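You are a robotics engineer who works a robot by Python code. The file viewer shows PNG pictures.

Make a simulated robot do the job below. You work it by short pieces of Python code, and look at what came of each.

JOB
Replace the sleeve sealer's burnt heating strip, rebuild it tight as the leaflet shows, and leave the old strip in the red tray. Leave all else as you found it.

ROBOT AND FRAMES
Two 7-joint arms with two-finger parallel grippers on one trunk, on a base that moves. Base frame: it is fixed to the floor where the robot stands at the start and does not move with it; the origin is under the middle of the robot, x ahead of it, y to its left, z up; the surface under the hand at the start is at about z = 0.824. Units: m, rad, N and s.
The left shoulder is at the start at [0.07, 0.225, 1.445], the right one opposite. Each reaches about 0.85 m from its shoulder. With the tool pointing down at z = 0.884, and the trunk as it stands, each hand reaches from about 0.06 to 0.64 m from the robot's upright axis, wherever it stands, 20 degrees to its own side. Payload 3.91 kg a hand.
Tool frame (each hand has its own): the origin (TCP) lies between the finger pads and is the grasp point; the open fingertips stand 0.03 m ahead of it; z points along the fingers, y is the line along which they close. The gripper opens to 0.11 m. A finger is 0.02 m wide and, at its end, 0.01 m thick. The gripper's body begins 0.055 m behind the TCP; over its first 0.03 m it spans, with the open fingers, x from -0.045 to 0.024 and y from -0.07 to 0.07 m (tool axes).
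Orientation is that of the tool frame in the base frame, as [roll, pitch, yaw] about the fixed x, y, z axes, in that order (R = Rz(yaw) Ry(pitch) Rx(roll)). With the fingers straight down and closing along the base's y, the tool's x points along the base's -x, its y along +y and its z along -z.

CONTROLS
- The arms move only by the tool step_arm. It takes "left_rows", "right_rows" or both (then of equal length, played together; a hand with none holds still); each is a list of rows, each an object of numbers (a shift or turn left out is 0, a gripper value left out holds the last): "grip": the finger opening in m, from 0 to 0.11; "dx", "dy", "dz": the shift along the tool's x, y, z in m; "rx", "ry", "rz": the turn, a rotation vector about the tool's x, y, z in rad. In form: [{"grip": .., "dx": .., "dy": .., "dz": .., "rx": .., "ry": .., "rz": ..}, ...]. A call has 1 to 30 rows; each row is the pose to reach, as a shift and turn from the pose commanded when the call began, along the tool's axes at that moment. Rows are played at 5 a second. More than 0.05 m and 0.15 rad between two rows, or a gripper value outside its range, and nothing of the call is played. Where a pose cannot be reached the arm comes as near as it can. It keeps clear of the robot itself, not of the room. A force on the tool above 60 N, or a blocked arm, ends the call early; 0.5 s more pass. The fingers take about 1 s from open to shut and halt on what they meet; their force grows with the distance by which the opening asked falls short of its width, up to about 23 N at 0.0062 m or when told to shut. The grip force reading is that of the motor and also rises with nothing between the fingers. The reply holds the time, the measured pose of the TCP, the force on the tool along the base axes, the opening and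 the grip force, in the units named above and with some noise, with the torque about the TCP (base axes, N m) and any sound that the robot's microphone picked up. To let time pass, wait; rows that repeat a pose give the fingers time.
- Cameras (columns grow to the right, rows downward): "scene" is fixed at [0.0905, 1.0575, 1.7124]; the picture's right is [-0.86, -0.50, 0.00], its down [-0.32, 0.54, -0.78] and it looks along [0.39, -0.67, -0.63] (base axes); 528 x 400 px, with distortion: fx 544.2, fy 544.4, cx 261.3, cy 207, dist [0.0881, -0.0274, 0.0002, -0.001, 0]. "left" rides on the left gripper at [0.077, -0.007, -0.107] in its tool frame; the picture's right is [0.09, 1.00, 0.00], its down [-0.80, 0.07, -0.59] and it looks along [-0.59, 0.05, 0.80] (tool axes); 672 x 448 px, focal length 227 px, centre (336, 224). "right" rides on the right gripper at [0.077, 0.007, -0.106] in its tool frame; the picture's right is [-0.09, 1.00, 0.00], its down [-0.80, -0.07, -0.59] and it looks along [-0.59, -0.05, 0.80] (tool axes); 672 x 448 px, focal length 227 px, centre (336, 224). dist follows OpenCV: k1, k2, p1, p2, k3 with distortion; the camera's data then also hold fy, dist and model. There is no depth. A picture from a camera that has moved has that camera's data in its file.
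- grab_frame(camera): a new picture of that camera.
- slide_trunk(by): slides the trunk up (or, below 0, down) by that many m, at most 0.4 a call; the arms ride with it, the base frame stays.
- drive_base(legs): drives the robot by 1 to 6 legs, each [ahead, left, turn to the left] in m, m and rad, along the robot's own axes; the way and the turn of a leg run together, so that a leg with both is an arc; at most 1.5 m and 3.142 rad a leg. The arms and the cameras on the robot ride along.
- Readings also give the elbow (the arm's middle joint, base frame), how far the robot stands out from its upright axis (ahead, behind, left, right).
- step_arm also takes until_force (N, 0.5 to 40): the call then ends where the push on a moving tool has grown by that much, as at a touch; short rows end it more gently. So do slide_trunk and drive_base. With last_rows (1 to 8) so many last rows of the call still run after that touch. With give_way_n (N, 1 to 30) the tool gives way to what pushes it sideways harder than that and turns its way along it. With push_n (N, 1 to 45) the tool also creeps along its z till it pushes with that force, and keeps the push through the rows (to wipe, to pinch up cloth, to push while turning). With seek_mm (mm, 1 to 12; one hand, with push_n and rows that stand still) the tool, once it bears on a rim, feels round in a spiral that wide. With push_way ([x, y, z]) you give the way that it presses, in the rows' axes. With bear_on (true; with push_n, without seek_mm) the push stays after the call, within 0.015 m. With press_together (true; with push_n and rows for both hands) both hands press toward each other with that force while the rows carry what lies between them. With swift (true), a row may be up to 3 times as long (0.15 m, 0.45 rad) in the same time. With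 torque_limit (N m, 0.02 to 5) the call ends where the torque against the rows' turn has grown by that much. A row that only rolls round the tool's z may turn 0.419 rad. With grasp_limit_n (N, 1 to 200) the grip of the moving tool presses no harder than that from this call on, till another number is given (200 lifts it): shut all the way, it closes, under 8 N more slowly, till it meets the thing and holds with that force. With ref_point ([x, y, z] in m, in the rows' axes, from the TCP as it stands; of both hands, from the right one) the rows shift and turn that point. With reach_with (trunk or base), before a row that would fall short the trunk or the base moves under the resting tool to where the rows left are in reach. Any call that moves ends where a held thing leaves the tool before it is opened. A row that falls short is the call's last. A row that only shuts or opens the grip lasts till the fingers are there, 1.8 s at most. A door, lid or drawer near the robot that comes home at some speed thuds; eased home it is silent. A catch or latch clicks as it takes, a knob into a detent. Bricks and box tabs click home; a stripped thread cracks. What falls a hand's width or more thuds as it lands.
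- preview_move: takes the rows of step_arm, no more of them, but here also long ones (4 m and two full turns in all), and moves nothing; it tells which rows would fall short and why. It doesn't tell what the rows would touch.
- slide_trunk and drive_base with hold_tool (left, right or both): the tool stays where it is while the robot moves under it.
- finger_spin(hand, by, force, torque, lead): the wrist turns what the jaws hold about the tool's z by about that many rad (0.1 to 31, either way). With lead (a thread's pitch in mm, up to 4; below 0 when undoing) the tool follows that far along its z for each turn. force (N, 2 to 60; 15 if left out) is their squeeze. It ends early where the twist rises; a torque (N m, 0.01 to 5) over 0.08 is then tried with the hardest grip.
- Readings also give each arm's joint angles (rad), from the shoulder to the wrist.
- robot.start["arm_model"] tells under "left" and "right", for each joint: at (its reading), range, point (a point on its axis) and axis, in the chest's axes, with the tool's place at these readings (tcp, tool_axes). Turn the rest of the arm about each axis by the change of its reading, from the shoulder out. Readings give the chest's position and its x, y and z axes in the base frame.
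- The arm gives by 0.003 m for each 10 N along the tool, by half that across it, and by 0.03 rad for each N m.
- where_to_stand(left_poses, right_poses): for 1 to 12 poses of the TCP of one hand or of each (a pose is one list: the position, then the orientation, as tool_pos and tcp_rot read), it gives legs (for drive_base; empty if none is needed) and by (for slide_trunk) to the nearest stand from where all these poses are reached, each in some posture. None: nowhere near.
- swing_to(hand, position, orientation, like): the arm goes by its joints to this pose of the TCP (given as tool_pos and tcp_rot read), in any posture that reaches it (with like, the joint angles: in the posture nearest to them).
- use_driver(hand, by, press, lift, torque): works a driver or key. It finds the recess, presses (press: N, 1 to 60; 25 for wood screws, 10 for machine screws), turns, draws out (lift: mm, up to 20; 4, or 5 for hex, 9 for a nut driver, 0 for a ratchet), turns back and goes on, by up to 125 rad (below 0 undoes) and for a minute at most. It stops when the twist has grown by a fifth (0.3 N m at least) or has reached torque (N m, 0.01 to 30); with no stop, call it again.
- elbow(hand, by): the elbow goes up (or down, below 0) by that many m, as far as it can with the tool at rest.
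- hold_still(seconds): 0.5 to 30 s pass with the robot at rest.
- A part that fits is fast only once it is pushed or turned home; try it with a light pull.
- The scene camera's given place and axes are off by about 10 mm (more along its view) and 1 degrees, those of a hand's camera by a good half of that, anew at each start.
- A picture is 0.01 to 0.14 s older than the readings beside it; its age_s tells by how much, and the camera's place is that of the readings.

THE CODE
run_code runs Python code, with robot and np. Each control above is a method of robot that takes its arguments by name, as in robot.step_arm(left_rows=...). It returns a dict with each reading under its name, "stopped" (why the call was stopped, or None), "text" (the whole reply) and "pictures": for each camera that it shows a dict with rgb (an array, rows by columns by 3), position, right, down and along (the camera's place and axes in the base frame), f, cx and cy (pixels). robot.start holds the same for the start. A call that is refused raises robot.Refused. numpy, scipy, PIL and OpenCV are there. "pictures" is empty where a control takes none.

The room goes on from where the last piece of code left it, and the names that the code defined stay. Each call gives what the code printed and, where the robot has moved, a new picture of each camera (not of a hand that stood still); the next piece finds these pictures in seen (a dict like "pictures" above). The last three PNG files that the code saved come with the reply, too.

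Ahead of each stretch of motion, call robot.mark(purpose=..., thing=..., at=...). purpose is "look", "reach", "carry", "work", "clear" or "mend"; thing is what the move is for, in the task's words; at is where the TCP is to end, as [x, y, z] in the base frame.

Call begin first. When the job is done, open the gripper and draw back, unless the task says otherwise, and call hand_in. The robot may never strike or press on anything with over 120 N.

Request:
begin()

```text
The code runs in /workdir/runs/start0.
clock: 0.0
left_tool_pos: [0.4926, 0.2931, 1.0268]
left_tcp_rot: [-3.14, -0.002, -3.141]
left_ft_force: [0.4, -0.1, -0.1]
left_torque: [0.01, -0.01, 0.0]
left_grip_width: 0.1103
left_grasp_force: 0.1
left_joint angles: [1.208, 0.888, -1.543, 1.477, -1.29, -0.202, 2.128]
left_elbow: [0.2614, 0.4464, 1.373]
right_tool_pos: [0.4698, -0.0518, 0.9988]
right_tcp_rot: [-3.141, 0.0, 3.141]
right_ft_force: [-0.1, 0.4, -0.4]
right_torque: [0.03, -0.01, 0.01]
right_grip_width: 0.1098
right_grasp_force: 0.1
right_joint angles: [0.168, -0.061, -0.429, 1.552, 0.089, -1.728, 0.346]
right_elbow: [0.1375, -0.1989, 1.1551]
trunk travel left (down, up): [-0.94, 0.0]
robot x, y, heading: [-0.0004, 0.0011, -0.002]
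stands out: [0.556, 0.265, 0.515, 0.281]
chest position: [0.0047, 0.0024, 1.4445]
chest axes: [[1.0, 0.0, -0.0039], [0.0, 1.0, -0.0014], [0.0039, 0.0014, 1.0]]
at 0 s; pictures: scene, right, left
```

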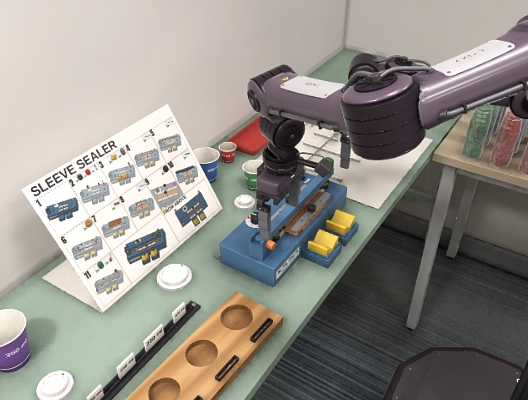

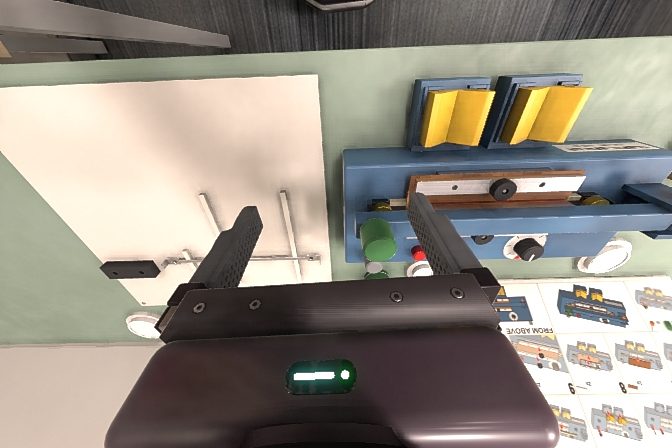

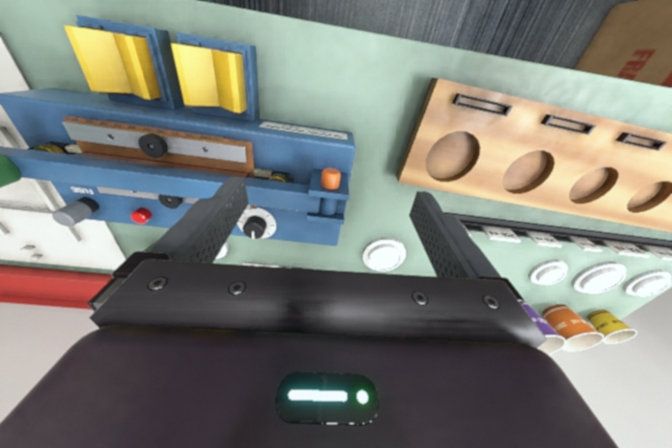

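```python
from PIL import Image
import cv2, json
st=robot.start
print(st.keys())
P=st['pictures']
for k,v in P.items():
    print(k,{a:(b if a!='rgb' else b.shape) for a,b in v.items()})
    Image.fromarray(v['rgb']).save(f'start_{k}.png')
print(st['arm_model'])
def crop(img,box,s,name,rot=0):
    im=Image.fromarray(img).crop(box)
    im=im.resize((int(im.width*s),int(im.height*s)),Image.LANCZOS)
    if rot: im=im.rotate(rot,expand=True)
    im.save(name)
crop(P['scene']['rgb'],(10,90,240,320),5,'c1.png')
crop(P['scene']['rgb'],(190,100,450,300),5,'c2.png')
crop(P['right']['rgb'],(330,50,672,448),3,'c3.png',180)
```

```text
dict_keys(['stopped', 'text', 'clock', 'left_tool_pos', 'left_tcp_rot', 'left_ft_force', 'left_torque', 'left_grip_width', 'left_grasp_force', 'left_joint angles', 'left_elbow', 'right_tool_pos', 'right_tcp_rot', 'right_ft_force', 'right_torque', 'right_grip_width', 'right_grasp_force', 'right_joint angles', 'right_elbow', 'trunk travel left (down, up)', 'robot x, y, heading', 'stands out', 'chest position', 'chest axes', 'pictures', 'arm_model'])
scene {'position': array([0.0905, 1.0575, 1.7124]), 'right': array([-0.8635, -0.5044,  0.    ]), 'down': array([-0.3175,  0.5436, -0.777 ]), 'along': array([ 0.3919, -0.6709, -0.6295]), 'f': 544.2, 'cx': 261.3, 'cy': 207.0, 'fy': 544.4, 'dist': array([ 0.0881, -0.0274,  0.0002, -0.001 ,  0.    ]), 'model': 'radial', 'age_s': 0.103, 'rgb': (400, 528, 3)}
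right {'position': array([ 0.3925, -0.0456,  1.1036]), 'right': array([ 8.790e-02,  9.961e-01, -9.000e-04]), 'down': array([ 0.8027, -0.0703,  0.5924]), 'along': array([ 0.59  , -0.0529, -0.8057]), 'f': 226.6, 'cx': 336.0, 'cy': 224.0, 'age_s': 0.091, 'rgb': (448, 672, 3)}
left {'position': array([0.4165, 0.2861, 1.1328]), 'right': array([-0.089,  0.996,  0.001]), 'down': array([0.8029, 0.0711, 0.5918]), 'along': array([ 0.5893,  0.0534, -0.8061]), 'f': 226.6, 'cx': 336.0, 'cy': 224.0, 'age_s': 0.118, 'rgb': (448, 672, 3)}
{'left': {'at': [1.20742, 0.88872, -1.54305, 1.47655, -1.2898, -0.20263, 2.12703], 'range': [[-1.15192, 2.96706], [-0.40143, 2.56563], [-2.56563, 2.56563], [0.03491, 2.51327], [-1.46608, 1.46608], [-2.00713, 2.00713], [-3.00197, 3.00197]], 'point': [[0.0644, 0.153, 0.0007], [0.0644, 0.223, 0.0008], [0.1175, 0.2929, -0.0191], [0.2562, 0.4434, -0.0704], [0.4912, 0.3021, -0.1506], [0.4837, 0.2895, -0.2241], [0.4841, 0.2896, -0.2791]], 'axis': [[0.0, -1.0, -0.0014], [0.3518, -0.0013, 0.9361], [-0.5901, -0.7766, 0.2207], [-0.3315, -0.0162, -0.9433], [-0.5182, -0.8324, 0.1964], [-0.8494, 0.5277, -0.0045], [-0.0064, -0.0019, 1.0]], 'slides': [False, False, False, False, False, False, False], 'tcp': [0.4849, 0.2898, -0.4141], 'tool_axes': [[-1.0, -0.0004, -0.0064], [-0.0004, 1.0, 0.0019], [0.0064, 0.0019, -1.0]]}, 'right': {'at': [0.16808, -0.06144, -0.4297, 1.55142, 0.08919, -1.72753, 0.3454], 'range': [[-1.15192, 2.96706], [-0.40143, 2.56563], [-2.56563, 2.56563], [0.03491, 2.51327], [-1.46608, 1.46608], [-2.00713, 2.00713], [-3.00197, 3.00197]], 'point': [[0.0644, -0.157, 0.0002], [0.0644, -0.227, 0.0001], [0.0798, -0.2214, -0.0884], [0.1334, -0.1999, -0.2912], [0.3914, -0.08, -0.2647], [0.4611, -0.0549, -0.2525], [0.4614, -0.0548, -0.3075]], 'axis': [[0.0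, -1.0, -0.0014], [-0.9853, 0.0002, -0.171], [0.1707, 0.0628, -0.9833], [0.42, -0.9074, 0.015], [0.1534, 0.0547, -0.9866], [0.3387, -0.9409, 0.0005], [0.0066, 0.0019, -1.0]], 'slides': [False, False, False, False, False, False, False], 'tcp': [0.4623, -0.0546, -0.4425], 'tool_axes': [[-1.0, -0.0001, -0.0066], [-0.0002, 1.0, 0.0019], [0.0066, 0.0019, -1.0]]}}
at 0 s; pictures: c1.png, c2.png, c3.png
```

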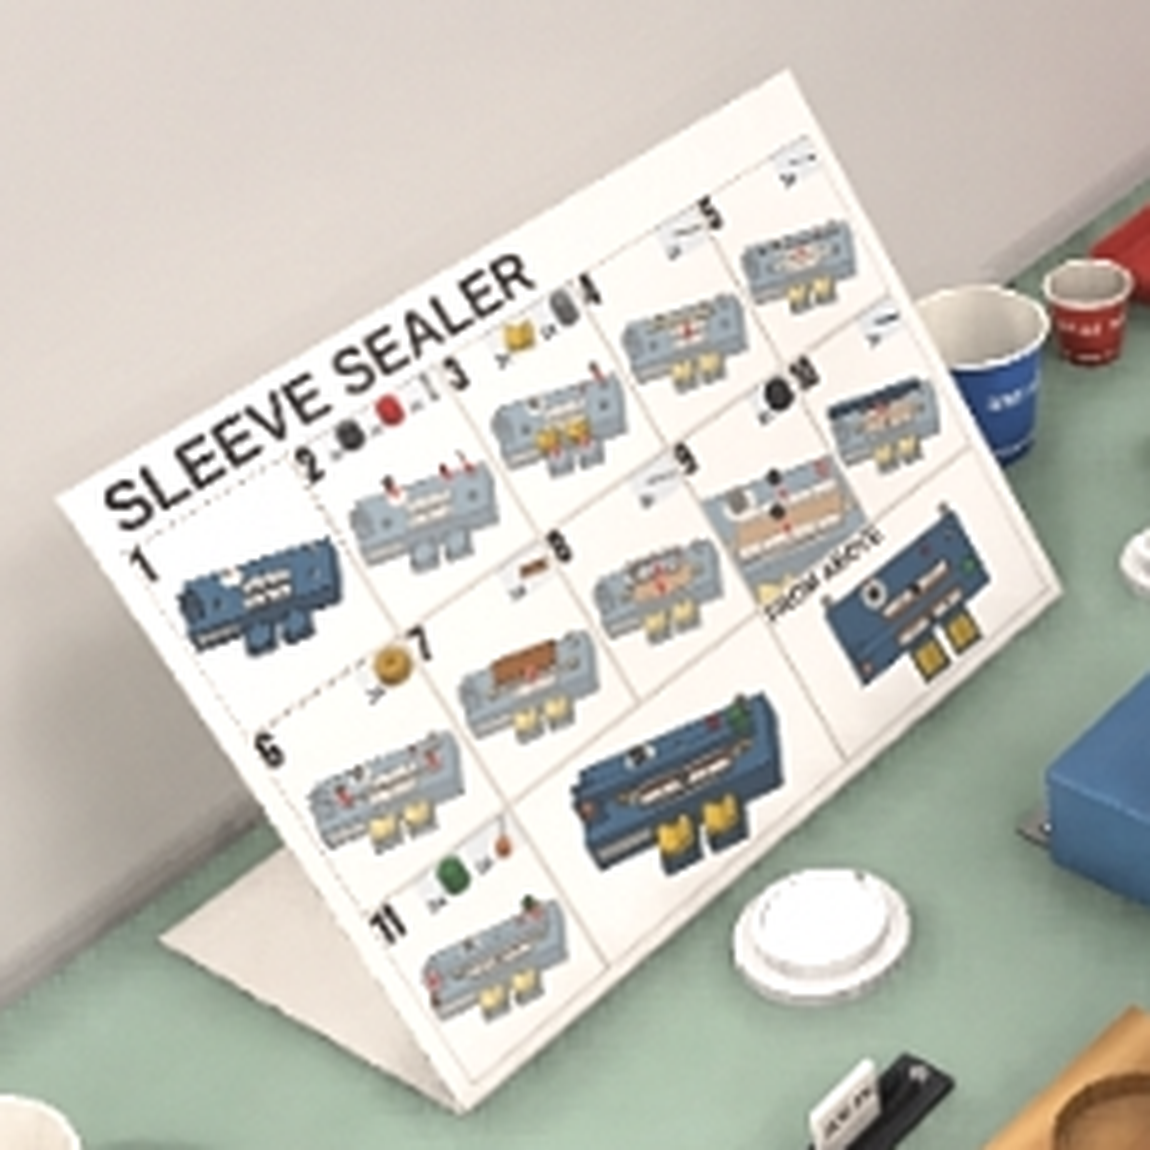

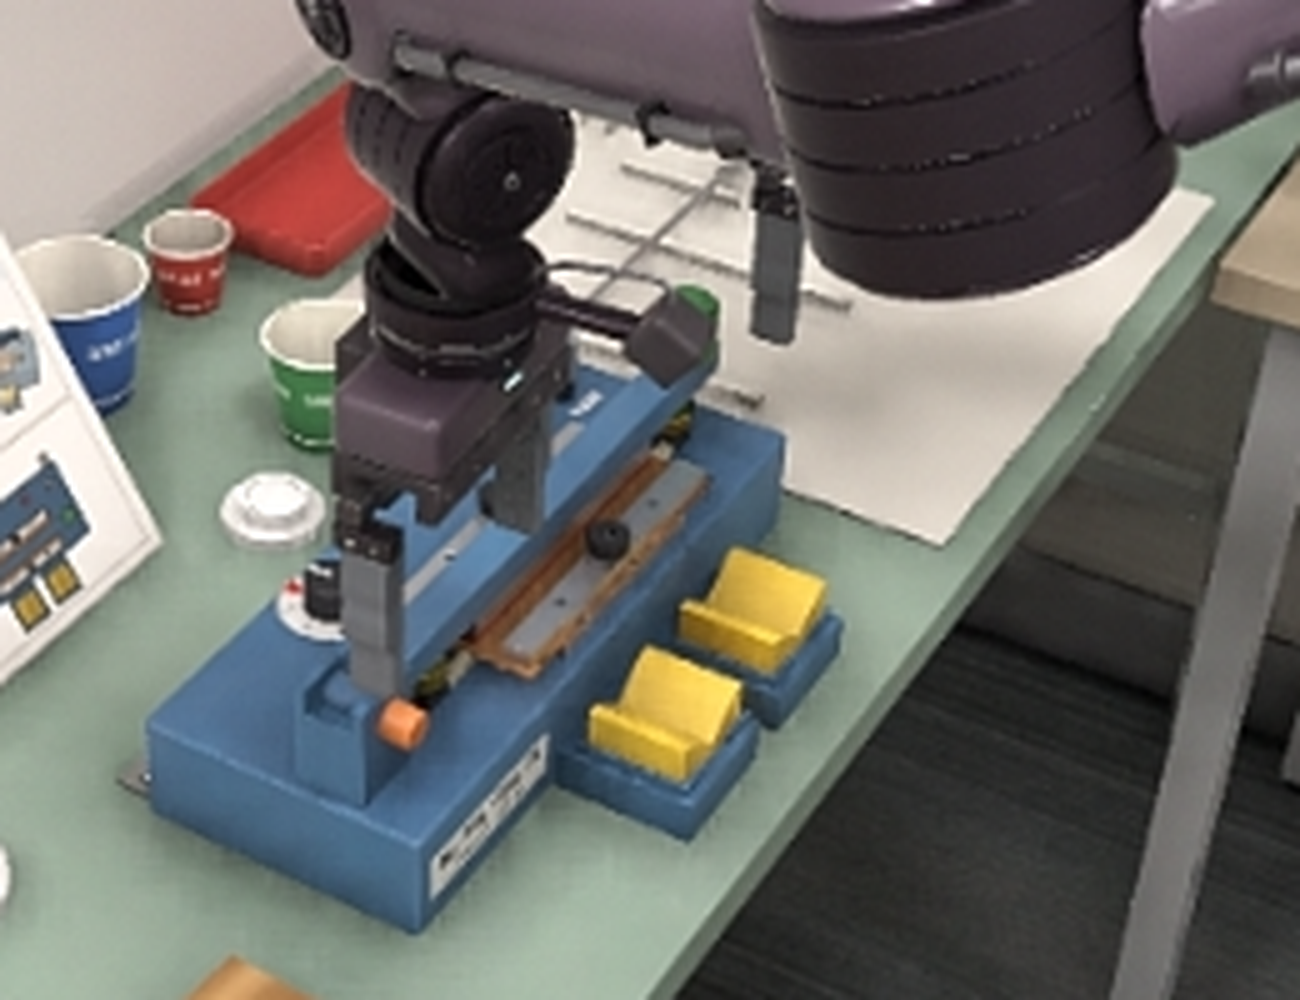

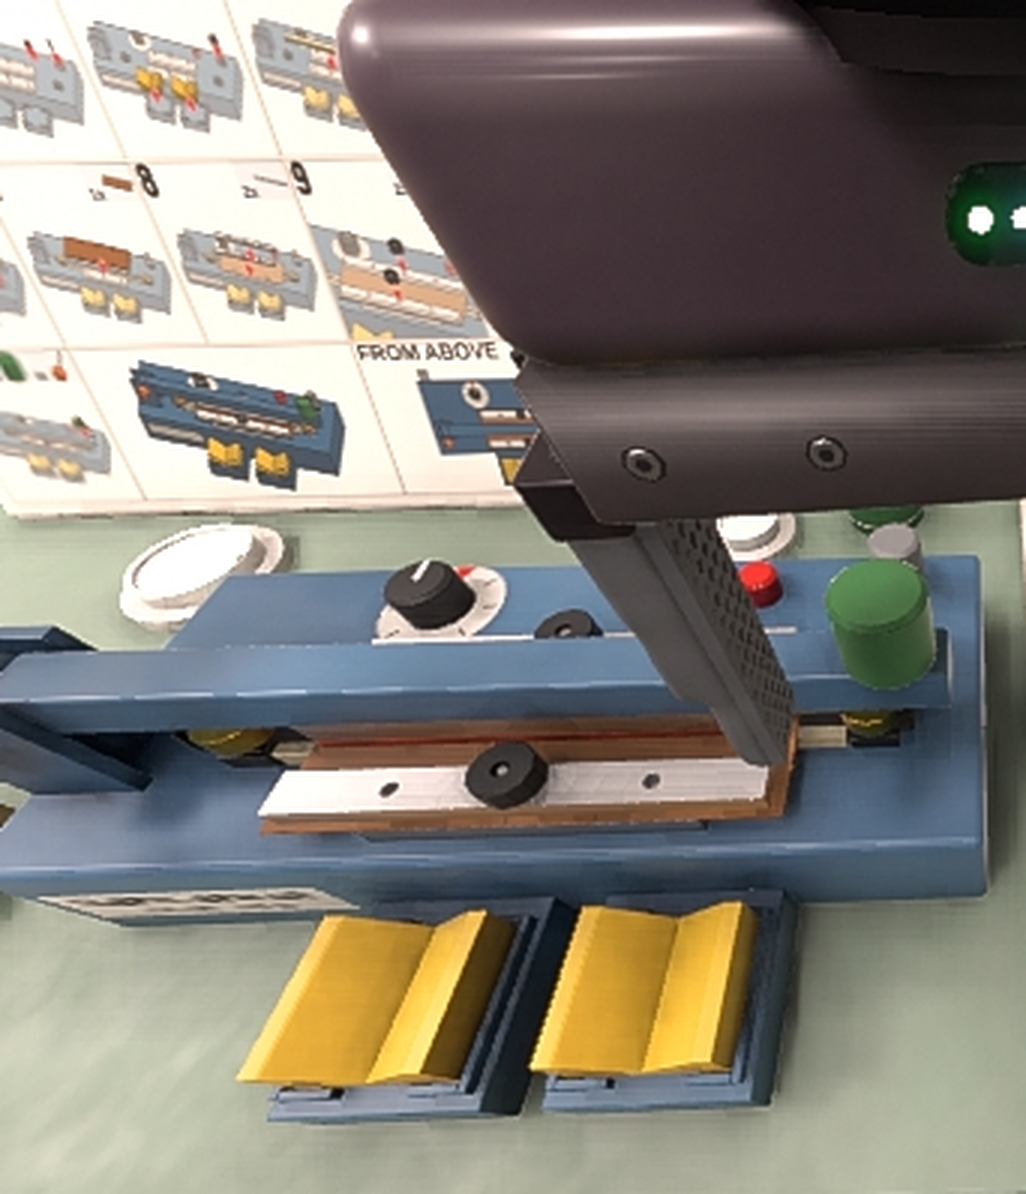

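```python
def avg(cam,n=6):
    fr=[robot.grab_frame(camera=cam) for i in range(n)]
    ps=[f['pictures'][cam] for f in fr]
    p=dict(ps[-1]); p['rgb']=np.mean([q['rgb'].astype(float) for q in ps],0).round().astype(np.uint8)
    return p
r=robot.grab_frame(camera='left'); print(r.keys()); print(r['text'])
L0=avg('left');R0=avg('right');S0=avg('scene')
crop(L0['rgb'],(0,20,370,300),4,'c1.png',180)
crop(R0['rgb'],(60,150,350,340),5,'c2.png',180)
crop(R0['rgb'],(490,270,672,448),7,'c3.png',180)
```

```text
dict_keys(['stopped', 'text', 'taken', 'pictures'])
taken
at 0 s; pictures: c1.png, c2.png, c3.png
```

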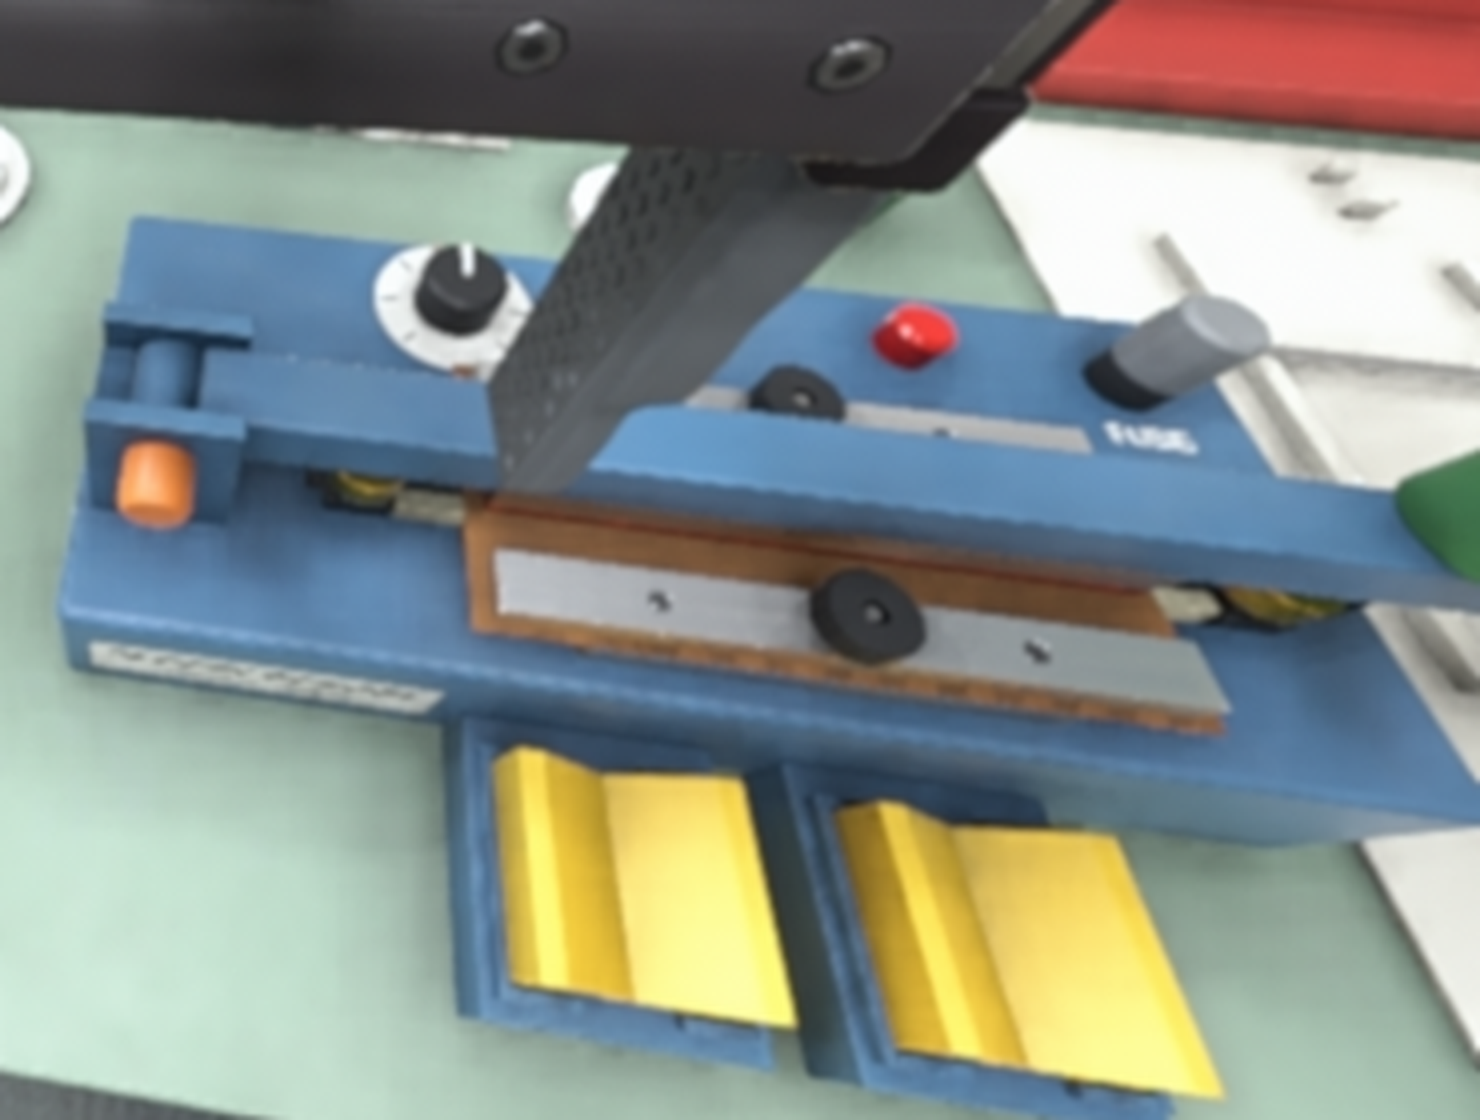

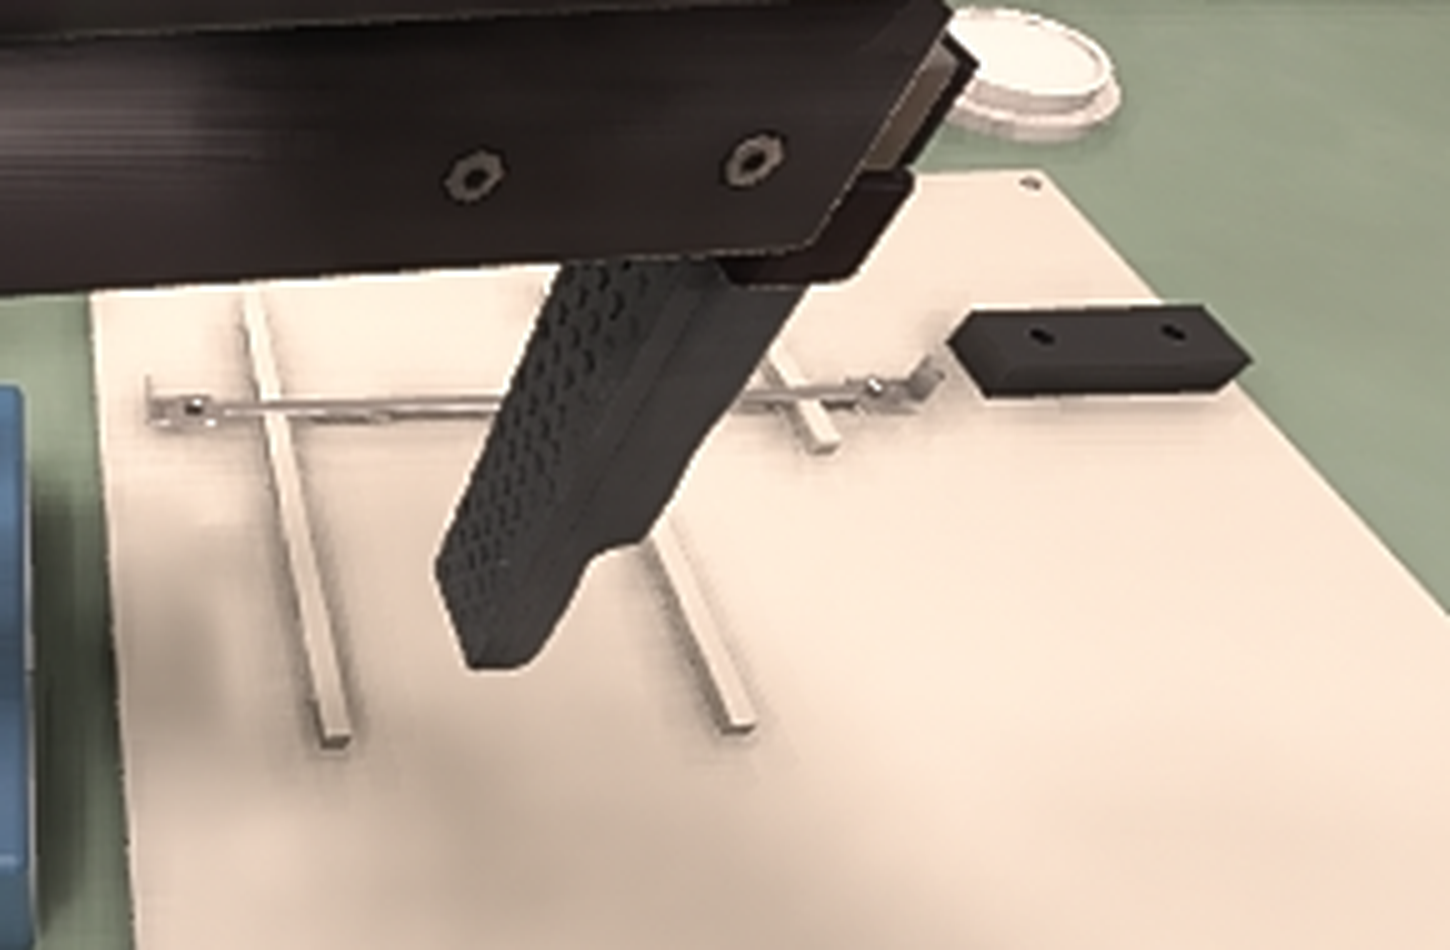

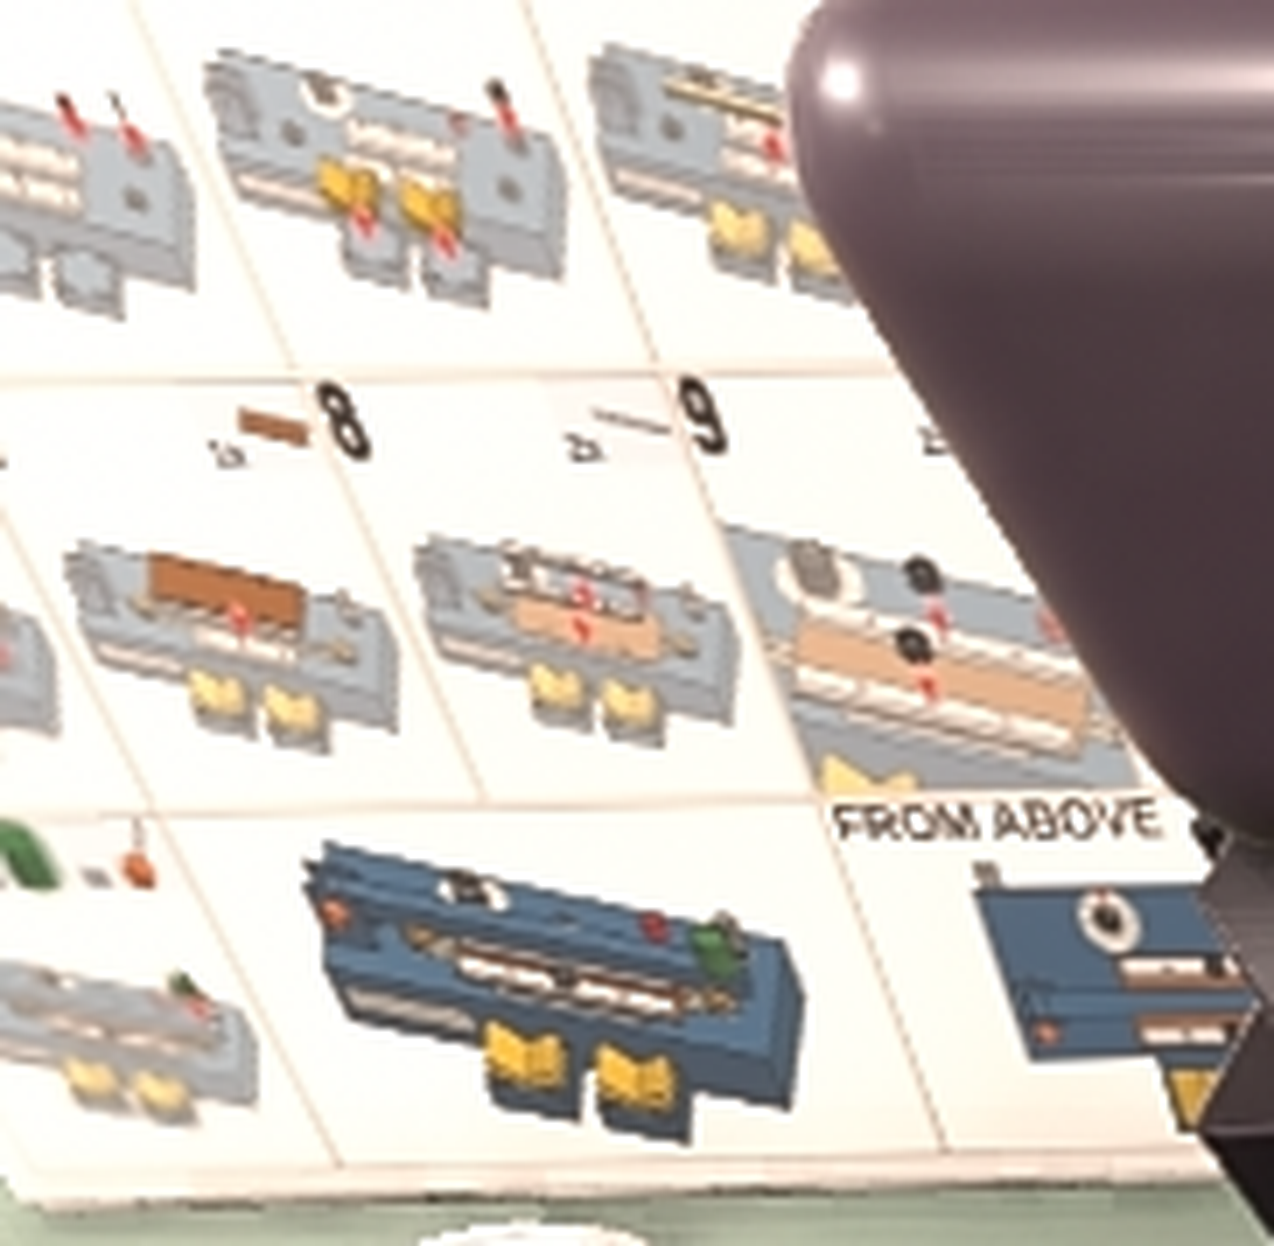

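```python
from scipy.spatial.transform import Rotation as Rot
np.set_printoptions(precision=4,suppress=True,linewidth=160)
def ray(p,u,v):
    if 'dist' in p:
        K=np.array([[p['f'],0,p['cx']],[0,p.get('fy',p['f']),p['cy']],[0,0,1]])
        x,y=cv2.undistortPoints(np.array([[[u,v]]],float),K,np.array(p['dist']))[0,0]
    else:
        x,y=(u-p['cx'])/p['f'],(v-p['cy'])/p['f']
    d=np.array(p['along'])+x*np.array(p['right'])+y*np.array(p['down'])
    return np.array(p['position']),d/np.linalg.norm(d)
def onz(p,u,v,z):
    o,d=ray(p,u,v); return o+d*(z-o[2])/d[2]
def proj(p,X):
    X=np.atleast_2d(np.array(X,float))-p['position']
    c=np.stack([X@p['right'],X@p['down'],X@p['along']],1)
    x,y=c[:,0]/c[:,2],c[:,1]/c[:,2]
    if 'dist' in p:
        k1,k2,p1,p2,k3=p['dist']; r2=x*x+y*y; s=1+k1*r2+k2*r2**2+k3*r2**3
        x,y=x*s+2*p1*x*y+p2*(r2+2*x*x), y*s+p1*(r2+2*y*y)+2*p2*x*y
    return np.stack([p['cx']+p['f']*x,p['cy']+p.get('fy',p['f'])*y],1).squeeze()
def tri(*obs):
    A=np.zeros((3,3));b=np.zeros(3);rs=[]
    for p,u,v in obs:
        o,d=ray(p,u,v);M=np.eye(3)-np.outer(d,d);A+=M;b+=M@o;rs.append((o,M))
    X=np.linalg.solve(A,b)
    return X,[round(float(np.linalg.norm(M@(X-o)))*1000,1) for o,M in rs]
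def zoom(p,box,s,name,step=10,pts=None):
    """enlarged crop with pixel ticks (source coords), not rotated"""
    img=p['rgb'] if isinstance(p,dict) else p
    x0,y0,x1,y1=box
    im=cv2.resize(img[y0:y1,x0:x1],None,fx=s,fy=s,interpolation=cv2.INTER_CUBIC)
    im=np.ascontiguousarray(im)
    for u in range((x0//step+1)*step,x1,step):
        X=int((u-x0+.5)*s); cv2.line(im,(X,0),(X,8),(0,255,255),1); cv2.putText(im,str(u),(X-12,20),0,.38,(0,255,255),1)
    for v in range((y0//step+1)*step,y1,step):
        Y=int((v-y0+.5)*s); cv2.line(im,(0,Y),(8,Y),(0,255,255),1); cv2.putText(im,str(v),(10,Y+4),0,.38,(0,255,255),1)
    if pts is not None:
        for u,v in np.atleast_2d(pts):
            cv2.drawMarker(im,(int((u-x0+.5)*s),int((v-y0+.5)*s)),(255,0,255),cv2.MARKER_CROSS,10,1)
    Image.fromarray(im).save(name)
def fromL(x,y): return (370-x/4-.5,300-y/4-.5)
def fromR3(x,y): return (672-x/3-.5,448-y/3-.5)
def fromS(x,y): return (190+x/5-.5,100+y/5-.5)
pts={'front nut':((873,612),(500,769),(607,530)),
'hole L':((658,600),(389,789),(561,602)),
'hole R':((1038,652),(651,780),(654,503)),
'rear nut':((801,400),(566,630),None),
'red':((917,328),(758,576),None),
'fuse':((1222,320),(894,543),None),
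'dial':((464,272),(425,582),None),
'bar cornerL':((497,612),(259,815),(505,648)),
'bar cornerR':((1229,711),(767,797),None),
'yel1':((795,1026),(368,1082),None),
'yel2':((1222,1095),(714,1068),None),
}
for k,(l,r_,s) in pts.items():
    X,e=tri((L0,*fromL(*l)),(R0,*fromR3(*r_)))
    print(k,X,e, (tri((L0,*fromL(*l)),(R0,*fromR3(*r_)),(S0,*fromS(*s))) if s else ''))
print('orange',tri((L0,*fromL(155,505)),(S0,*fromS(412,727))))
print('green',tri((R0,*fromR3(876,594)),(S0,*fromS(692,302))))
for nm,uv in {'mat near-left':(317,75),'mat near right':(0,88),'mat far':(141,304)}.items(): print(nm,onz(R0,*uv,0.826))
for nm,uv in {'strip endL':(318,258),'strip holeL':(311,258),'holeR':(175,263),'block':(130,268),'rest1':(283,192),'rest2':(202,194)}.items(): print(nm,onz(R0,*uv,0.835))
```

```text
front nut [0.5075 0.1084 0.9061] [3.8, 3.8] (array([0.5072, 0.1115, 0.898 ]), [6.3, 8.2, 10.3])
hole L [0.511  0.1538 0.8926] [3.9, 3.9] (array([0.5099, 0.1568, 0.8844]), [5.4, 8.9, 10.6])
hole R [0.5043 0.0638 0.897 ] [3.8, 3.8] (array([0.5037, 0.0666, 0.8874]), [7.3, 9.0, 12.1])
rear nut [0.5679 0.105  0.9052] [2.5, 2.5] 
red [0.6097 0.0442 0.8875] [1.4, 1.4] 
fuse [ 0.5979 -0.0187  0.9145] [0.1, 0.1] 
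dial [0.6209 0.1896 0.886 ] [0.8, 0.8] 
bar cornerL [0.5058 0.1957 0.8896] [4.6, 4.6] (array([0.5089, 0.2001, 0.8821]), [7.9, 5.6, 6.1])
bar cornerR [0.4941 0.0244 0.8972] [4.1, 4.1] 
yel1 [0.4242 0.1374 0.8735] [5.1, 5.1] 
yel2 [0.4203 0.0413 0.8645] [5.1, 5.1] 
orange (array([0.5158, 0.2894, 0.8969]), [3.8, 3.8])
green (array([ 0.5294, -0.017 ,  0.9448]), [9.6, 9.6])
mat near-left [ 0.4052 -0.0665  0.826 ]
mat near right [ 0.3872 -0.4017  0.826 ]
mat far [ 0.7642 -0.4812  0.826 ]
strip endL [ 0.6561 -0.099   0.835 ]
strip holeL [ 0.6551 -0.1106  0.835 ]
holeR [ 0.6468 -0.3408  0.835 ]
block [ 0.6518 -0.4241  0.835 ]
rest1 [ 0.5303 -0.129   0.835 ]
rest2 [ 0.5237 -0.2379  0.835 ]
at 0 s; pictures: none, as the robot has not moved
```

```python
for nm,uv,z in [('tray c1',(320,262),0.845),('tray c2',(195,205),0.845),('green cup rim',(305,335),0.89),('green cup base',(315,440),0.824),('red cup base',(190,305),0.824),('blue base',(100,400),0.824),('lid',(272,510),0.83),('base FL',(415,930),0.824),('base RL',(152,810),0.824),('mat',(940,543),0.826),('mat2',(1212,200),0.826),('rest1',(757,400),0.83),('rest2',(845,305),0.83),('rest2far',(568,215),0.83),('rest3far',(622,167),0.83),('edge',(660,995),.824),('edge2',(1280,130),.824)]:
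    print(nm,onz(S0,*fromS(*uv),z))
for nm,uv in [('leaf BL',(102,312)),('leaf BR',(222,208))]: print(nm,onz(S0,*uv,0.826))
for nm,uv in [('tray L',(120,272)),('tray L0',(0,266)),('small1',(37,256)),('small2',(28,247)),('rest far',(79,240)),('lid',(385,255)),('rack',(399,180)),('rack2',(436,78))]: print(nm,onz(L0,*uv,0.83))
src=np.float32([[21,189],[167.5,103.5],[222,208],[102,312]])
W,H=1260,900
M=cv2.getPerspectiveTransform(src,np.float32([[0,0],[W,0],[W,H],[0,H]]))
Image.fromarray(cv2.warpPerspective(S0['rgb'],M,(W,H),flags=cv2.INTER_LANCZOS4)).save('c1.png')
crop(S0['rgb'],(280,90,528,400),4,'c2.png')
down=[np.pi,0,np.pi]
print(robot.where_to_stand(right_poses=[[0.65,-0.225,0.85]+down,[0.53,0.11,0.88]+down,[0.83,-0.25,0.88]+down,[0.53,0.23,0.88]+down],left_poses=[[0.48,0.29,0.9]+down,[0.53,0.0,0.9]+down]))
```

```text
tray c1 [ 0.7775 -0.074   0.845 ]
tray c2 [ 0.8733 -0.0891  0.845 ]
green cup rim [0.7128 0.0487 0.89  ]
green cup base [0.7066 0.0502 0.824 ]
red cup base [ 0.8359 -0.0246  0.824 ]
blue base [0.828  0.0787 0.824 ]
lid [0.6905 0.1203 0.83  ]
base FL [0.4841 0.3348 0.824 ]
base RL [0.6254 0.331  0.824 ]
mat [ 0.3819 -0.0341  0.826 ]
mat2 [ 0.3603 -0.4274  0.826 ]
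rest1 [ 0.5117 -0.0964  0.83  ]
rest2 [ 0.5058 -0.2067  0.83  ]
rest2far [ 0.6867 -0.2128  0.83  ]
rest3far [ 0.6828 -0.2786  0.83  ]
edge [0.3752 0.3143 0.824 ]
edge2 [ 0.3489 -0.5322  0.824 ]
leaf BL [0.753  0.5775 0.826 ]
leaf BR [0.7278 0.1675 0.826 ]
tray L [ 0.7915 -0.1052  0.83  ]
tray L0 [ 0.794  -0.3258  0.83  ]
small1 [ 0.7596 -0.2371  0.83  ]
small2 [ 0.7373 -0.2378  0.83  ]
rest far [ 0.712  -0.1377  0.83  ]
lid [0.7005 0.4024 0.83  ]
rack [0.5509 0.3902 0.83  ]
rack2 [0.4248 0.4002 0.83  ]
{'stopped': None, 'text': 'legs: [[0.375, 0.075, 0.0]]\nby: -0.1', 'legs': [[0.375, 0.075, 0.0]], 'by': -0.1, 'pictures': {}}
at 0 s; pictures: scene, c1.png, c2.png
```

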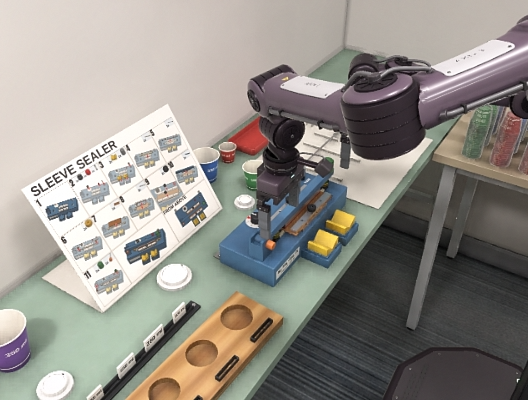

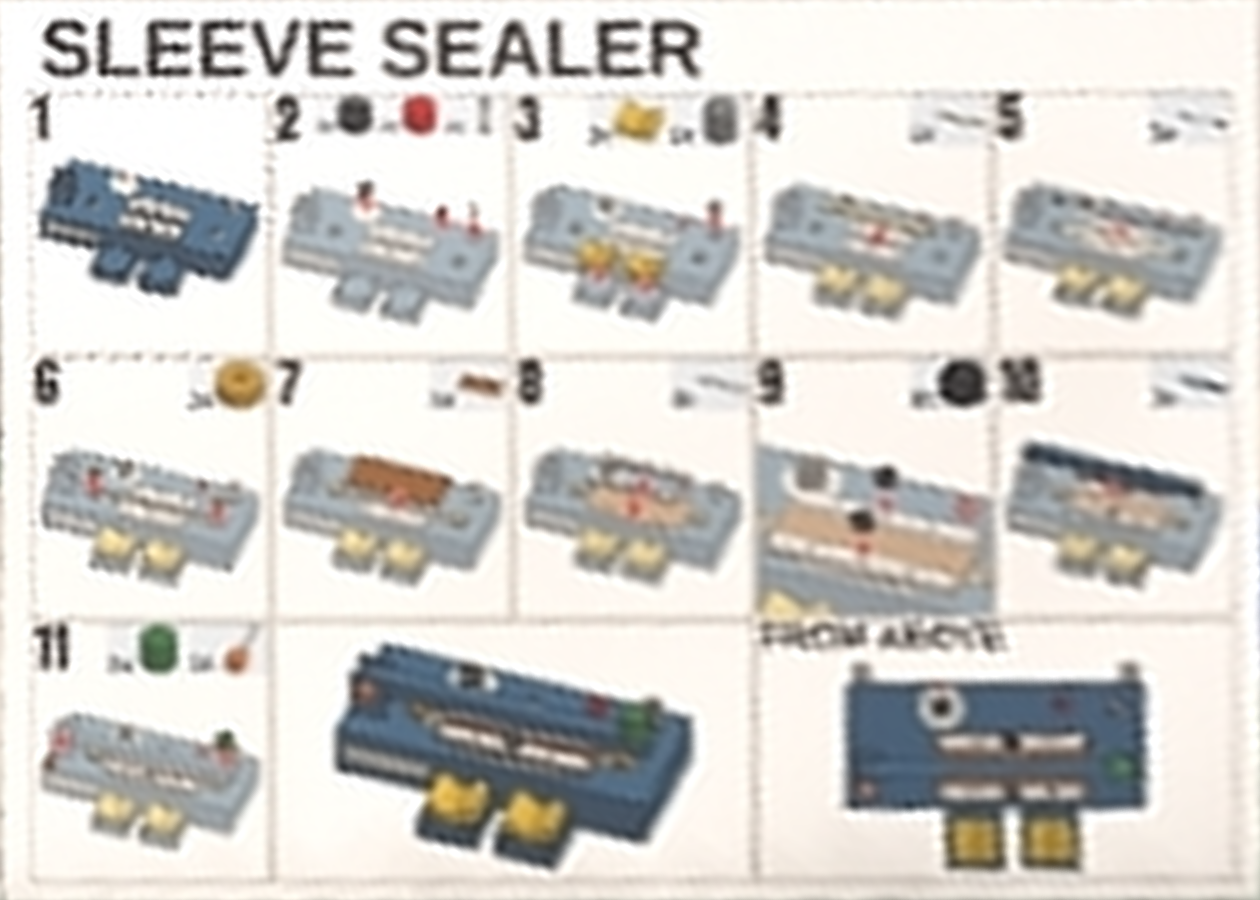

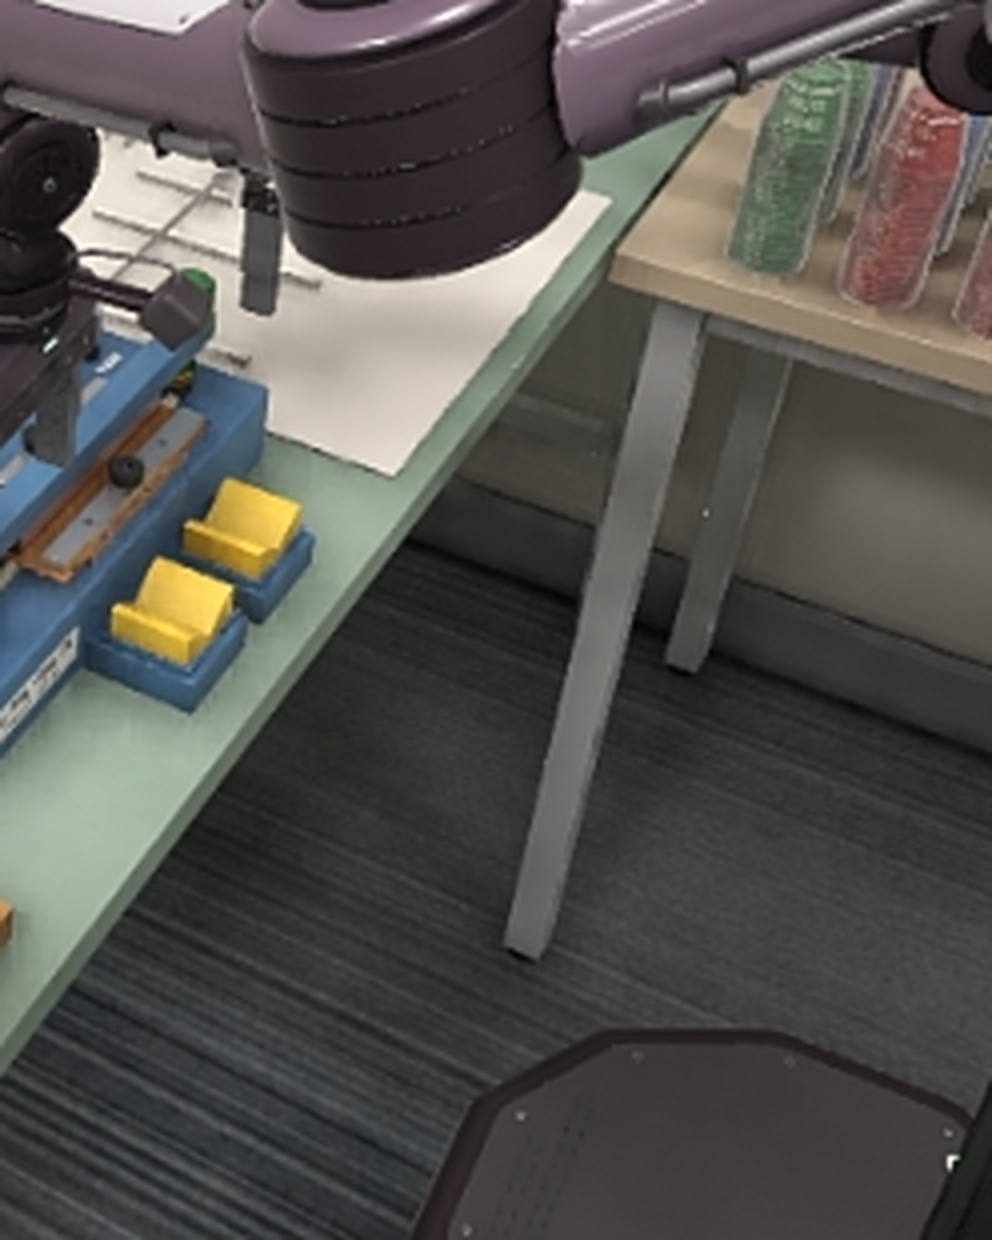

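```python
from scipy.optimize import least_squares
AM=st['arm_model']
def fk(hand,q,full=False):
    m=AM[hand]; R=np.eye(3); t=np.zeros(3); pts=[]
    for i in range(7):
        a=np.array(m['axis'][i]);a=a/np.linalg.norm(a);p=np.array(m['point'][i])
        pts.append(R@p+t)
        Ri=Rot.from_rotvec(a*(q[i]-m['at'][i])).as_matrix()
        t=t+R@(p-Ri@p); R=R@Ri
    P=R@np.array(m['tcp'])+t; Rt=R@np.array(m['tool_axes']).T
    return (P,Rt,np.array(pts)) if full else (P,Rt)
def Rdown(yaw_deg):
    # tool down; yaw 0 = start pose (camera on the robot's side); +yaw turns counter-clockwise seen from above
    return Rot.from_euler('z',yaw_deg,degrees=True).as_matrix()@np.diag([-1.,1,-1])
def ik(hand,P,R,chest,q0=None):
    m=AM[hand]; lo,hi=np.array(m['range']).T
    q0=np.array(m['at']) if q0 is None else np.array(q0)
    def f(q):
        p,r=fk(hand,q)
        return np.r_[(p+chest-P)*10,Rot.from_matrix(r@R.T).as_rotvec()*2,0.003*(q-q0)]
    s=least_squares(f,np.clip(q0,lo+.06,hi-.06),bounds=(lo+.05,hi-.05))
    return s.x,np.linalg.norm(s.fun[:3])*100,np.linalg.norm(s.fun[3:6])/2
for dx,dz in [(0.1,0),(0.15,-0.05),(0.15,-0.15),(0.2,-0.05),(0.2,-0.15)]:
    ch=np.array([dx+0.005,0,1.4445+dz]); print('stand',dx,dz)
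    for nm,h,Pp,yw in [('tray','right',[0.82,-0.25,0.88],90),('tray','right',[0.82,-0.25,0.88],-90),('new','right',[0.65,-0.22,0.86],90),('mid','right',[0.535,0.11,0.91],90),('mid','right',[0.535,0.11,0.91],-90),('mid','right',[0.535,0.11,1.0],90),('nutL','right',[0.54,0.225,0.91],0),('park','right',[0.42,-0.2,0.86],90),('pin','left',[0.46,0.29,0.93],0),('mid','left',[0.535,0.11,0.91],-90)]:
        q,e,er=ik(h,np.array(Pp),Rdown(yw),ch); print('  ',nm,h,yw,q.round(2),round(e,1),round(er,3))
```

```text
stand 0.1 0
   tray right 90 [ 0.95  0.03  0.02  0.12  0.   -0.87 -1.61] 58.9 0.203
   tray right -90 [ 0.95  0.03  0.02  0.12  0.   -0.87  1.54] 58.9 0.204
   new right 90 [ 0.54  0.16 -0.26  0.69 -0.65 -1.12 -0.83] 0.0 0.0
   mid right 90 [ 0.4  -0.25 -0.71  0.92 -0.43 -1.37 -0.41] 0.0 0.0
   mid right -90 [ 0.3  -0.35 -0.68  0.93  0.35 -1.38  1.98] 0.0 0.0
   mid right 90 [ 0.32 -0.29 -0.59  1.22 -0.5  -1.66 -0.42] 0.0 0.0
   nutL right 0 [ 0.57 -0.35 -0.97  0.71 -0.58 -1.08  1.55] 32.4 0.167
   park right 90 [-0.2   0.39 -0.28  1.62 -0.9  -1.17 -0.34] 0.0 0.0
   pin left 0 [ 0.95  1.06 -1.68  1.74 -0.96 -0.38  2.14] 0.0 0.0
   mid left -90 [ 1.19  0.4  -1.96  1.37 -0.97 -0.24  0.96] 0.0 0.0
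stand 0.15 -0.05
   tray right 90 [ 1.    0.03  0.02  0.12  0.   -1.07 -1.61] 13.1 0.053
   tray right -90 [ 1.    0.03  0.02  0.12  0.   -1.07  1.53] 13.2 0.053
   new right 90 [ 0.28  0.14 -0.04  1.17 -0.91 -1.39 -0.67] 0.0 0.0
   mid right 90 [ 0.22 -0.21 -0.71  1.28 -0.49 -1.59 -0.34] 0.0 0.0
   mid right -90 [ 0.22 -0.34 -0.9   1.15  1.05 -1.54  1.46] 0.0 0.0
   mid right 90 [ 0.17 -0.29 -0.64  1.51 -0.46 -1.85 -0.43] 0.0 0.0
   nutL right 0 [ 0.43 -0.35 -0.92  0.97 -0.57 -1.35  1.53] 18.2 0.114
   park right 90 [-0.44  0.26 -0.06  1.91 -1.03 -1.33 -0.39] 0.0 0.0
   pin left 0 [ 0.99  1.24 -1.68  2.02 -1.03 -0.44  2.24] 0.0 0.0
   mid left -90 [ 1.19  0.55 -1.86  1.68 -1.12 -0.37  1.1 ] 0.0 0.0
stand 0.15 -0.15
   tray right 90 [ 0.94  0.1  -0.02  0.49 -0.51 -1.43 -1.14] 0.0 0.0
   tray right -90 [ 0.91 -0.01  0.03  0.56  0.35 -1.46  1.21] 0.0 0.0
   new right 90 [ 0.23 -0.09  0.2   1.53 -0.7  -1.78 -1.06] 0.0 0.0
   mid right 90 [ 0.17 -0.3  -0.64  1.53 -0.46 -1.88 -0.44] 0.0 0.0
   mid right -90 [ 0.38 -0.17 -1.06  1.48  0.8  -1.92  1.84] 0.0 0.0
   mid right 90 [ 0.24 -0.25 -0.79  1.73 -0.   -1.96 -0.75] 15.1 0.115
   nutL right 0 [ 0.32 -0.35 -0.98  1.32  0.09 -1.68  0.93] 24.3 0.129
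   park right 90 [-0.6  -0.13  0.09  2.26 -0.59 -1.68 -1.13] 0.0 0.0
   pin left 0 [ 1.17  1.36 -1.56  2.25 -1.32 -0.29  2.42] 0.0 0.0
   mid left -90 [ 1.3   0.62 -1.68  1.9  -1.39 -0.29  1.26] 0.0 0.0
stand 0.2 -0.05
   tray right 90 [ 0.77  0.13 -0.12  0.51 -0.55 -1.23 -1.06] 0.0 0.0
   tray right -90 [ 0.72 -0.03  0.1   0.59  0.34 -1.29  1.19] 0.0 0.0
   new right 90 [ 0.11  0.11  0.04  1.38 -0.96 -1.44 -0.66] 0.0 0.0
   mid right 90 [ 0.11 -0.15 -0.8   1.43 -0.48 -1.62 -0.29] 0.0 0.0
   mid right -90 [ 0.16 -0.23 -1.07  1.3   1.1  -1.61  1.55] 0.0 0.0
   mid right 90 [ 0.06 -0.23 -0.75  1.65 -0.44 -1.88 -0.39] 0.0 0.0
   nutL right 0 [ 0.29 -0.35 -0.98  1.08 -0.34 -1.47  1.36] 11.4 0.066
   park right 90 [-0.53  0.52 -0.23  2.01 -0.95 -1.19 -0.17] 0.0 0.0
   pin left 0 [ 0.95  1.34 -1.75  2.15 -0.94 -0.51  2.22] 0.0 0.0
   mid left -90 [ 1.15  0.59 -1.87  1.83 -1.13 -0.47  1.19] 0.0 0.0
stand 0.2 -0.15
   tray right 90 [ 0.69  0.07  0.13  0.91 -0.76 -1.61 -0.96] 0.0 0.0
   tray right -90 [ 0.66  0.   -0.05  0.97  0.55 -1.63  1.07] 0.0 0.0
   new right 90 [ 0.06 -0.13  0.2   1.73 -0.65 -1.81 -1.13] 0.0 0.0
   mid right 90 [ 0.06 -0.24 -0.74  1.67 -0.43 -1.91 -0.4 ] 0.0 0.0
   mid right -90 [ 0.32 -0.1  -1.17  1.63  0.77 -1.95  1.99] 0.0 0.0
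   mid right 90 [ 0.14 -0.17 -0.89  1.88 -0.   -1.96 -0.67] 17.5 0.143
   nutL right 0 [ 0.27 -0.35 -1.07  1.37  0.22 -1.75  0.89] 15.6 0.076
   park right 90 [-0.79 -0.09  0.09  2.36 -0.64 -1.57 -1.05] 0.0 0.0
   pin left 0 [ 1.14  1.49 -1.61  2.4  -1.27 -0.36  2.43] 0.0 0.0
   mid left -90 [ 1.26  0.66 -1.69  2.06 -1.41 -0.35  1.39] 0.0 0.0
at 0 s; pictures: none, as the robot has not moved
```

```python
from scipy.spatial.transform import Slerp
LAST={}; VIEWS={}
def upd(r):
    for h in ('left','right'):
        if h+'_tool_pos' in r:
            LAST[h]=(np.array(r[h+'_tool_pos']),Rot.from_euler('xyz',r[h+'_tcp_rot']).as_matrix())
            LAST[h+'_g']=r.get(h+'_grip_width')
    LAST['r']=r
    return r
upd(st)
def yaw_of(R): return np.degrees(np.arctan2(-R[0,1],R[1,1]))
def show(r,hands=('left','right')):
    print('t',r.get('clock'),'stopped:',r['stopped'])
    for h in hands:
        if h+'_tool_pos' in r:
            R=Rot.from_euler('xyz',r[h+'_tcp_rot']).as_matrix()
            print(' ',h,np.array(r[h+'_tool_pos']),'yaw %.2f'%yaw_of(R),'zaxis',R[:2,2].round(3),'F',r[h+'_ft_force'],'T',r[h+'_torque'],'w',r[h+'_grip_width'],'gf',r[h+'_grasp_force'],'q',np.round(r[h+'_joint angles'],2))
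    known=('left_','right_','clock','trunk','robot x','stands','chest')
    ex=[l for l in r['text'].split('\n') if not l.startswith(known)]
    if ex: print('  >>',ex)
VIEWS['L0']=L0;VIEWS['R0']=R0;VIEWS['S0']=S0
print(onz(R0,*fromR3(259,815),0.89),onz(R0,*fromR3(767,797),0.89),onz(L0,*fromL(497,612),0.89),onz(L0,*fromL(1229,711),0.89))
robot.mark(purpose='reach',thing='sleeve sealer',at=[0.47,-0.052,0.999])
r=upd(robot.drive_base(legs=[[0.2,0.03,0]],hold_tool='both')); print(r['text'])
```

```text
[0.5107 0.1966 0.89  ] [0.5024 0.0269 0.89  ] [0.5008 0.1971 0.89  ] [0.4921 0.019  0.89  ]
clock: 4.8
left_tool_pos: [0.4907, 0.2915, 1.0268]
left_tcp_rot: [-3.14, -0.002, 3.141]
left_ft_force: [-0.9, 0.0, -1.2]
left_torque: [0.0, 0.02, 0.03]
left_grip_width: 0.1103
left_grasp_force: 0.0
left_joint angles: [1.009, 1.253, -1.597, 2.204, -1.197, -0.463, 2.436]
left_elbow: [0.3654, 0.5343, 1.3887]
right_tool_pos: [0.4673, -0.052, 0.9994]
right_tcp_rot: [-3.141, 0.0, 3.139]
right_ft_force: [-0.2, -0.4, 0.3]
right_torque: [0.0, 0.04, 0.03]
right_grip_width: 0.1098
right_grasp_force: 0.1
right_joint angles: [-0.36, 0.302, -0.63, 2.145, 0.155, -1.682, 0.536]
right_elbow: [0.1809, -0.2734, 1.172]
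trunk travel left (down, up): [-0.942, -0.002]
robot x, y, heading: [0.2005, 0.0301, 0.002]
stands out: [0.38, 0.265, 0.572, 0.374]
chest position: [0.2005, 0.0318, 1.4471]
chest axes: [[1.0, -0.0015, -0.0016], [0.0015, 1.0, -0.0009], [0.0016, 0.0009, 1.0]]
at 5 s; pictures: scene, right
```

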